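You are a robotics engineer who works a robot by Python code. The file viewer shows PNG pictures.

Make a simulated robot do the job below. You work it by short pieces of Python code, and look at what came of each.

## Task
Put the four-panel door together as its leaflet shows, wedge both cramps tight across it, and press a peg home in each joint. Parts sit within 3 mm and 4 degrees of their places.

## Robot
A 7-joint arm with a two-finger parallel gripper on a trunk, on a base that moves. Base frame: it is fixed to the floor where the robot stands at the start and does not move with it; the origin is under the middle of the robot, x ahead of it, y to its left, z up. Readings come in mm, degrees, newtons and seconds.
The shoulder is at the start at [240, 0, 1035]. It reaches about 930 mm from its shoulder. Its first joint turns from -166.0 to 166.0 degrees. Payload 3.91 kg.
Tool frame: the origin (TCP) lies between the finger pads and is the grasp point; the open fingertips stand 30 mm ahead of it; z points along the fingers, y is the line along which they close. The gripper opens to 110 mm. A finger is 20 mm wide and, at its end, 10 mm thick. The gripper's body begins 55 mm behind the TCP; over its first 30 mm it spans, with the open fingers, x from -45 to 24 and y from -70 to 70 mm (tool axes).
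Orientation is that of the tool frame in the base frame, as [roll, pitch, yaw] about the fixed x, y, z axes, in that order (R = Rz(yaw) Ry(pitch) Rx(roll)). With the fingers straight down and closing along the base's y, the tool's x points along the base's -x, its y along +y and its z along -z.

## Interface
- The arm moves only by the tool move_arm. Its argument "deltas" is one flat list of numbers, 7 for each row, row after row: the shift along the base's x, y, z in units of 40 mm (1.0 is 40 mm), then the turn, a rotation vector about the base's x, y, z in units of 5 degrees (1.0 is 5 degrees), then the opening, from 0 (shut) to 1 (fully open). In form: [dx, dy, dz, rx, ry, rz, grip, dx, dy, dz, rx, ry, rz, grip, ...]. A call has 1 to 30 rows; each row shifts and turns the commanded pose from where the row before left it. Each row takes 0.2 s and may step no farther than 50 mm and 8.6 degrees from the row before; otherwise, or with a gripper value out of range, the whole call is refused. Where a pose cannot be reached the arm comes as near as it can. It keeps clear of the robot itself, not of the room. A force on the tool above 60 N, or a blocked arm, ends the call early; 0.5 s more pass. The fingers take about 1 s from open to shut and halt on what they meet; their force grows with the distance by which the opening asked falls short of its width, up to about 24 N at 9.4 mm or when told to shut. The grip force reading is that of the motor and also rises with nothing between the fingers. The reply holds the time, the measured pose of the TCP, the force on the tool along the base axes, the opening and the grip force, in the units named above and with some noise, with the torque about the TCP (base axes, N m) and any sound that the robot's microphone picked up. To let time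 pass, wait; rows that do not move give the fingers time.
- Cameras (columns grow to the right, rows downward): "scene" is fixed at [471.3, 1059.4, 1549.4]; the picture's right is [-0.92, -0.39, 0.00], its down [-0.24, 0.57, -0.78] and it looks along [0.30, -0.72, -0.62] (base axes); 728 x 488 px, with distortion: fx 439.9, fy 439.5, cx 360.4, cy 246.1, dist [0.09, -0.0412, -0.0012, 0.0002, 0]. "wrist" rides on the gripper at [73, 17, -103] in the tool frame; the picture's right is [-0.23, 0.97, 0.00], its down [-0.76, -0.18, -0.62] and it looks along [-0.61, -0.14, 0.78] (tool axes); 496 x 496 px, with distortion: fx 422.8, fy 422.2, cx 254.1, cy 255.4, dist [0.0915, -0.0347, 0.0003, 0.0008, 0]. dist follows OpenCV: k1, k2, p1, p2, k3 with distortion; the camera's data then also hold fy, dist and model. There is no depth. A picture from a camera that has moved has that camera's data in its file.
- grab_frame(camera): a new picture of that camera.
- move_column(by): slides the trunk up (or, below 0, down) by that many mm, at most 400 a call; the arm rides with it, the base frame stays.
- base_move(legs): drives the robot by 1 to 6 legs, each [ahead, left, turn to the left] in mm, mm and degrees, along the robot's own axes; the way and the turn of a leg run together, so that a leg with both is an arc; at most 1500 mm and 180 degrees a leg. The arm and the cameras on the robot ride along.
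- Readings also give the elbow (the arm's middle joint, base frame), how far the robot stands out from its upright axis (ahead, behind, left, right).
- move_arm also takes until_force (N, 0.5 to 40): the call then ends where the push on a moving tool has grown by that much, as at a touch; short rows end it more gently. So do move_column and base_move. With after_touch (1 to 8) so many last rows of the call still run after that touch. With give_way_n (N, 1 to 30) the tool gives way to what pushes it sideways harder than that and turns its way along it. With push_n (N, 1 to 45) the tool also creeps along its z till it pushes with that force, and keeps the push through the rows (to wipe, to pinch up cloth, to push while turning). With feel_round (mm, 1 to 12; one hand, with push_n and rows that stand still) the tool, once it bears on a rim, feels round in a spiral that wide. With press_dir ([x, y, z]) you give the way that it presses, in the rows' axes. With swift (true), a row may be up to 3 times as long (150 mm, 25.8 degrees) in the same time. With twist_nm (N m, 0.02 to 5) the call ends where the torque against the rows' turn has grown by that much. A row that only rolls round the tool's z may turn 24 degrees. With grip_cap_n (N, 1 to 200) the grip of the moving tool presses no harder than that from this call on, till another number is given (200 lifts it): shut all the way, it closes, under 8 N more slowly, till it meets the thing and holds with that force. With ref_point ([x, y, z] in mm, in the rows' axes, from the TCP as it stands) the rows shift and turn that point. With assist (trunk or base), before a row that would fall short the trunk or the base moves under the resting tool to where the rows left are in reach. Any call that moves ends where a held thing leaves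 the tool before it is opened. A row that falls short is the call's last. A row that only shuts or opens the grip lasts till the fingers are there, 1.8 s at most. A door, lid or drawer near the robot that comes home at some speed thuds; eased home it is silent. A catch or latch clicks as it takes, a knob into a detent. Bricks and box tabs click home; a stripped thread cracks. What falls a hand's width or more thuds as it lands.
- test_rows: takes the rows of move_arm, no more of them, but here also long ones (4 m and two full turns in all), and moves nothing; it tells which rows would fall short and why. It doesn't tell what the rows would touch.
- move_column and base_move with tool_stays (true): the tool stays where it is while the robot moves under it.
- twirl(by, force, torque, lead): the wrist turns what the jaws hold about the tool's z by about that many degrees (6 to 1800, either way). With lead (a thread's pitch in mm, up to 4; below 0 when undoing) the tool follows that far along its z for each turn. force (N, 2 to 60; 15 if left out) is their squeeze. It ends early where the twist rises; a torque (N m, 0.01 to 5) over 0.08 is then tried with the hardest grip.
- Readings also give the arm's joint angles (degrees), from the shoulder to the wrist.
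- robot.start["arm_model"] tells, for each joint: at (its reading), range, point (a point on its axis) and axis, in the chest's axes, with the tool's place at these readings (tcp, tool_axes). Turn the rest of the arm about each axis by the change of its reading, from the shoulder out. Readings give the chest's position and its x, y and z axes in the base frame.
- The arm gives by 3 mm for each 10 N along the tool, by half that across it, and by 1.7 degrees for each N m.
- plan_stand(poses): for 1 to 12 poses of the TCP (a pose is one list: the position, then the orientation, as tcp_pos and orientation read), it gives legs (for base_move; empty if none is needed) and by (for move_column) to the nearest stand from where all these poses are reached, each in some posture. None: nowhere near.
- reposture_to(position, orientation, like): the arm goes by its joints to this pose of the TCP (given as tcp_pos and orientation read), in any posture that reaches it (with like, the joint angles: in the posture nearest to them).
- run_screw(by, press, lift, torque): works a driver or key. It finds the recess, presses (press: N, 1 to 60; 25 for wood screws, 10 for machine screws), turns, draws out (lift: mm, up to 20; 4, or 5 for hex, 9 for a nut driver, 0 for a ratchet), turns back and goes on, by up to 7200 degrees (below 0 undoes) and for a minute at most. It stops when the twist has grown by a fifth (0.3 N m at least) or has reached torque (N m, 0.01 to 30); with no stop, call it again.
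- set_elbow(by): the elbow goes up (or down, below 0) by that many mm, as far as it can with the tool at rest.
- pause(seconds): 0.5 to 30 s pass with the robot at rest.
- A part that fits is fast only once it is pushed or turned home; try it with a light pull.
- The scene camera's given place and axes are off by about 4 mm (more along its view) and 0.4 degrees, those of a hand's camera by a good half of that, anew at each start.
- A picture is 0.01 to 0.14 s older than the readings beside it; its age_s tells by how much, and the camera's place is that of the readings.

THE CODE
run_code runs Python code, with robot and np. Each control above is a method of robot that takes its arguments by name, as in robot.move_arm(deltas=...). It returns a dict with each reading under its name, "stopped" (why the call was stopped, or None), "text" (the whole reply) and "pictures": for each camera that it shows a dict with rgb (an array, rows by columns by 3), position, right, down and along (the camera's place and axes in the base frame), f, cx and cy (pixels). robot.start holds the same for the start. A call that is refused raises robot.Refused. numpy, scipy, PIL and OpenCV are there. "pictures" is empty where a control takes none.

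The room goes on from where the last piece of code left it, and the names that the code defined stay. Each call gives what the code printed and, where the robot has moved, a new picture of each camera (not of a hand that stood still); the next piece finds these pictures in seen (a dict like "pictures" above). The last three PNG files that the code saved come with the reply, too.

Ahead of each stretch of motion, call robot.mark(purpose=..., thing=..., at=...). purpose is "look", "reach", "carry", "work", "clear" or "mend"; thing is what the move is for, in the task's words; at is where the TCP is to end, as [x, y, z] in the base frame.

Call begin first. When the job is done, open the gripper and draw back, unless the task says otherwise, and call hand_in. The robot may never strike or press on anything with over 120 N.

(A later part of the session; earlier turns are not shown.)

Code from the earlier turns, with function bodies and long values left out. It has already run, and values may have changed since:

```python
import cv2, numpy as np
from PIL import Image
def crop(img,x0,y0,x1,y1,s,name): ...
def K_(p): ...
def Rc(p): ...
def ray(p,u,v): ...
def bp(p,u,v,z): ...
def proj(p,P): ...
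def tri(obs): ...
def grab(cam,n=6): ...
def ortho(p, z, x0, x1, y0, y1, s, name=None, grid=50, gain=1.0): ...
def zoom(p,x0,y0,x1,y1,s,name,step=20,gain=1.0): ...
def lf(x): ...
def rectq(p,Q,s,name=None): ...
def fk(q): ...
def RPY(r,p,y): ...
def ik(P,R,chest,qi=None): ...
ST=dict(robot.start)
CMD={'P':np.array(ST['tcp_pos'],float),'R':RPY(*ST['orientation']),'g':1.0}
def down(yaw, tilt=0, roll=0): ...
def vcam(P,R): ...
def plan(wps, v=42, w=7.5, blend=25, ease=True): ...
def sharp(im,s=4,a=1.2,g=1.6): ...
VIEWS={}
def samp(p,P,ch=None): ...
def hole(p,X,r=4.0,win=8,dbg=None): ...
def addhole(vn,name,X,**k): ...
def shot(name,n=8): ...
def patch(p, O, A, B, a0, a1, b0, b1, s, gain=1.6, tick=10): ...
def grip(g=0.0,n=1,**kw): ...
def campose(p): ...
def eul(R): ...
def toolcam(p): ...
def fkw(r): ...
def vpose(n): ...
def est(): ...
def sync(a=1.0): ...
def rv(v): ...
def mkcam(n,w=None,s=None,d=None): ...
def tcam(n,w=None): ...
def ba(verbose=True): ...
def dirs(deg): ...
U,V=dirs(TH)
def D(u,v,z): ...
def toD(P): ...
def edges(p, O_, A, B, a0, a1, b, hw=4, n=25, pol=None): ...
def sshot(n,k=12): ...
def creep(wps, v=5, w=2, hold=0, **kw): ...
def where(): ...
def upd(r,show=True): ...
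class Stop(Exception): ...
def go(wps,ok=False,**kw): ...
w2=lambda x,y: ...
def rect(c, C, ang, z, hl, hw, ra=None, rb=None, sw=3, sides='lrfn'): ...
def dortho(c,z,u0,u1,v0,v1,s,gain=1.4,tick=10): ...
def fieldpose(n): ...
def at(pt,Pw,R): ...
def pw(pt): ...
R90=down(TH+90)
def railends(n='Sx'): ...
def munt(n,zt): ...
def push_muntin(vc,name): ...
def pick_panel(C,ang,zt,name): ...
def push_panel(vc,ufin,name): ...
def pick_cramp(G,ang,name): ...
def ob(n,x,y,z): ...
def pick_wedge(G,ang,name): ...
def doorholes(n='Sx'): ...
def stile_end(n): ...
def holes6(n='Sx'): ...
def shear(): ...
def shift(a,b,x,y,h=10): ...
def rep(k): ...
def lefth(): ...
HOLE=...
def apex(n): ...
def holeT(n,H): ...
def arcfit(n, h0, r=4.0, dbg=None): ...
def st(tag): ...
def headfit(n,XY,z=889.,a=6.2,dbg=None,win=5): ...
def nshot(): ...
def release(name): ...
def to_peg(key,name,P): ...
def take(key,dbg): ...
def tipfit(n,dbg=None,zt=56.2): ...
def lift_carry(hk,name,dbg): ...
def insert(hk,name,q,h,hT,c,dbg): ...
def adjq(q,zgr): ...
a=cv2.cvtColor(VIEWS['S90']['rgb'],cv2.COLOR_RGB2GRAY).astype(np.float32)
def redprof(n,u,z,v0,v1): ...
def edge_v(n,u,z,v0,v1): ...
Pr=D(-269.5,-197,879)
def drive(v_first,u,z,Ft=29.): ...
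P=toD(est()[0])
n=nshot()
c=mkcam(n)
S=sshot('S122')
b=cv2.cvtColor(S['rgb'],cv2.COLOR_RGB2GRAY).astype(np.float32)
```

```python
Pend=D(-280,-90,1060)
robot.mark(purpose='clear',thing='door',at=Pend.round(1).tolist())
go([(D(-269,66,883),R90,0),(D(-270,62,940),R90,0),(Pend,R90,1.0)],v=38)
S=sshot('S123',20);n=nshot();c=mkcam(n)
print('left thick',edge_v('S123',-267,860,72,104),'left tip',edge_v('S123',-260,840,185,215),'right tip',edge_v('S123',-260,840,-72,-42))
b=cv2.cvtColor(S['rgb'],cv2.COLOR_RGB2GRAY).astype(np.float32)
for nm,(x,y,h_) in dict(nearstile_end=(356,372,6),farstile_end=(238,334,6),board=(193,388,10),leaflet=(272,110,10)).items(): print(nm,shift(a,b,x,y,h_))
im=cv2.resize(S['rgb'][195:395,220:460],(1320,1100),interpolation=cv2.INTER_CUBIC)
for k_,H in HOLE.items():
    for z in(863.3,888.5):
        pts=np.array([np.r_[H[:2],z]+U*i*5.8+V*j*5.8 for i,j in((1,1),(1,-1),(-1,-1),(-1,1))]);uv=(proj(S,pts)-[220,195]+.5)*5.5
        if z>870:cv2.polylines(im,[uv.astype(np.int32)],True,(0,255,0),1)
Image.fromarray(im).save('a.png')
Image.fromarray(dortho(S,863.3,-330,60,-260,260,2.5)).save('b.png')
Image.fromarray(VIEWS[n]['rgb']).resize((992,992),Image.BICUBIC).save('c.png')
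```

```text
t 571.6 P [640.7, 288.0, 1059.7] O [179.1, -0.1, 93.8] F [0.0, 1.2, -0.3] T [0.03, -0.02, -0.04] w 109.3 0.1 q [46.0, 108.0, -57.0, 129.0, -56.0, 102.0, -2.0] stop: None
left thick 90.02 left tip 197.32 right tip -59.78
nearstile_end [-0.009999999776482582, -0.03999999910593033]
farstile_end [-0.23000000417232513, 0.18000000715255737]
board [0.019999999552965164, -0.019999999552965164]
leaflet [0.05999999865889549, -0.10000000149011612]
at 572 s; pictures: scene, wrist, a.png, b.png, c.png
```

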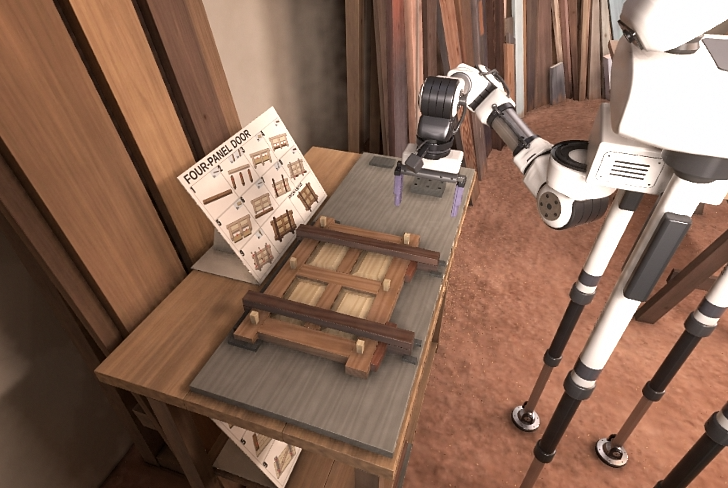

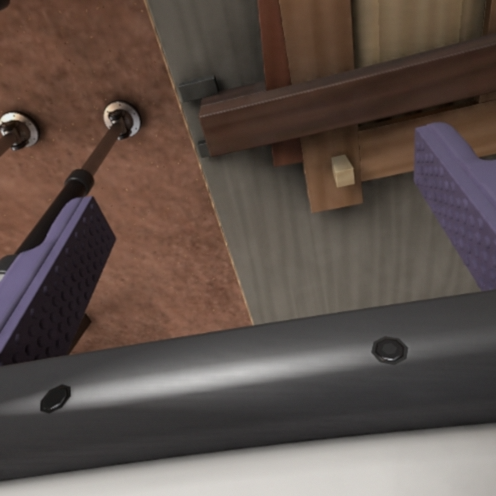

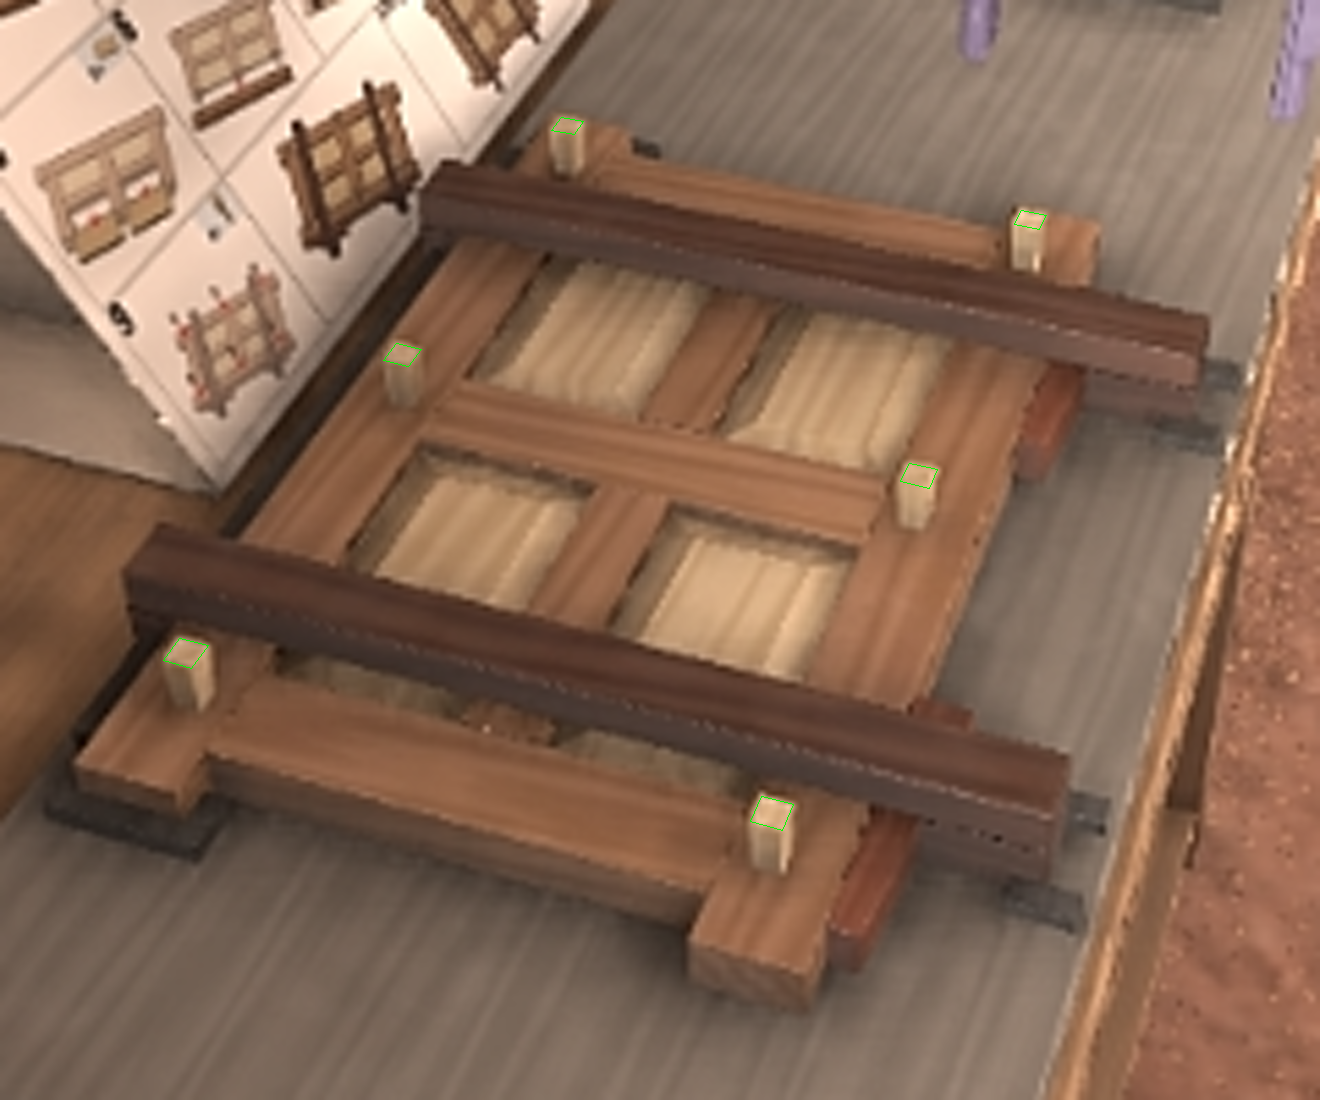

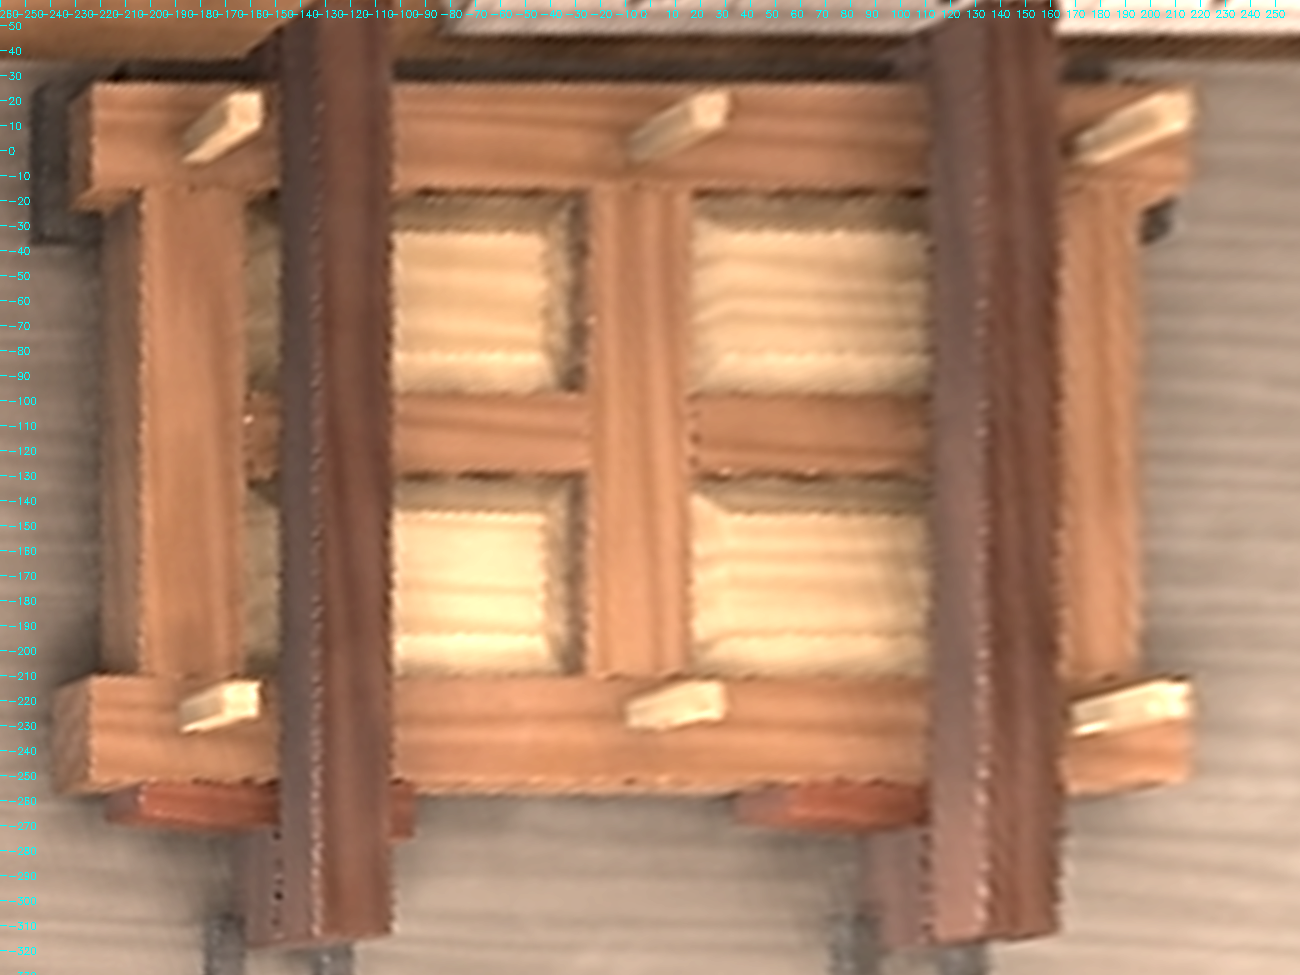

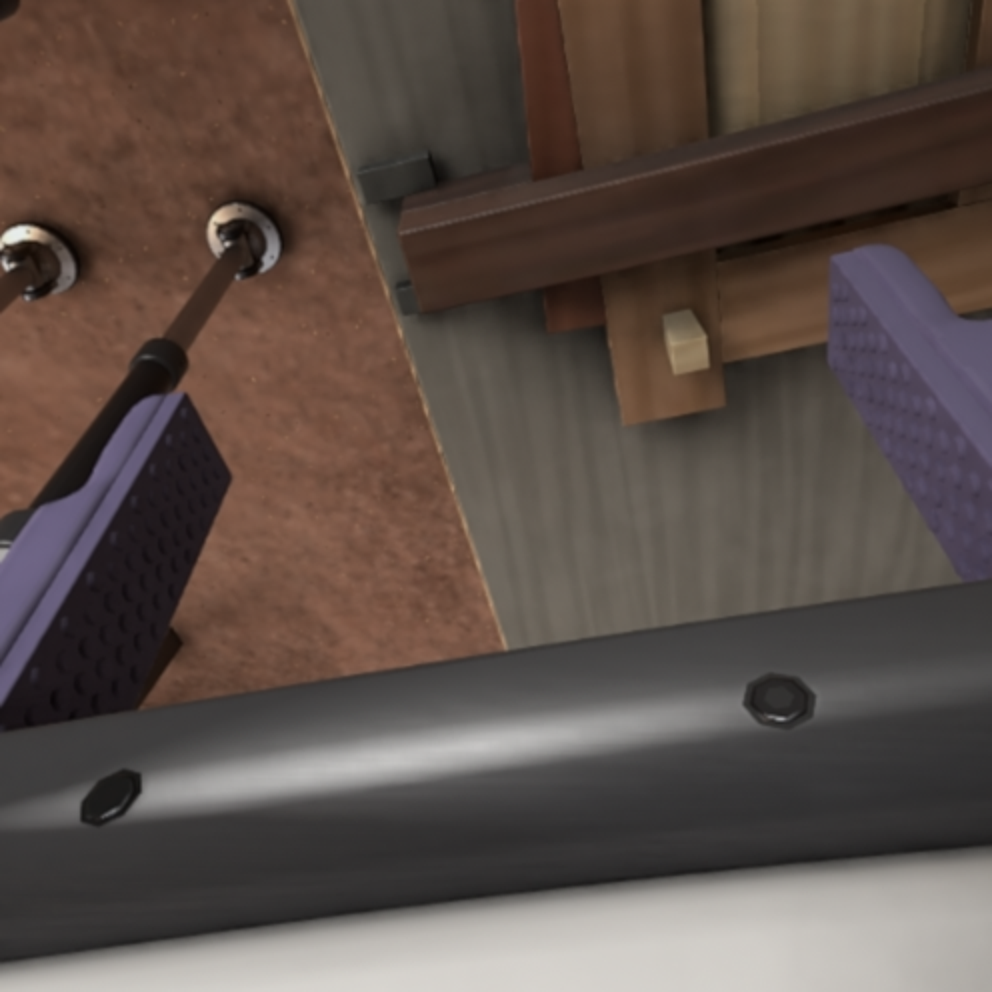

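Request:
hand_in()

```text
Handed in.
```

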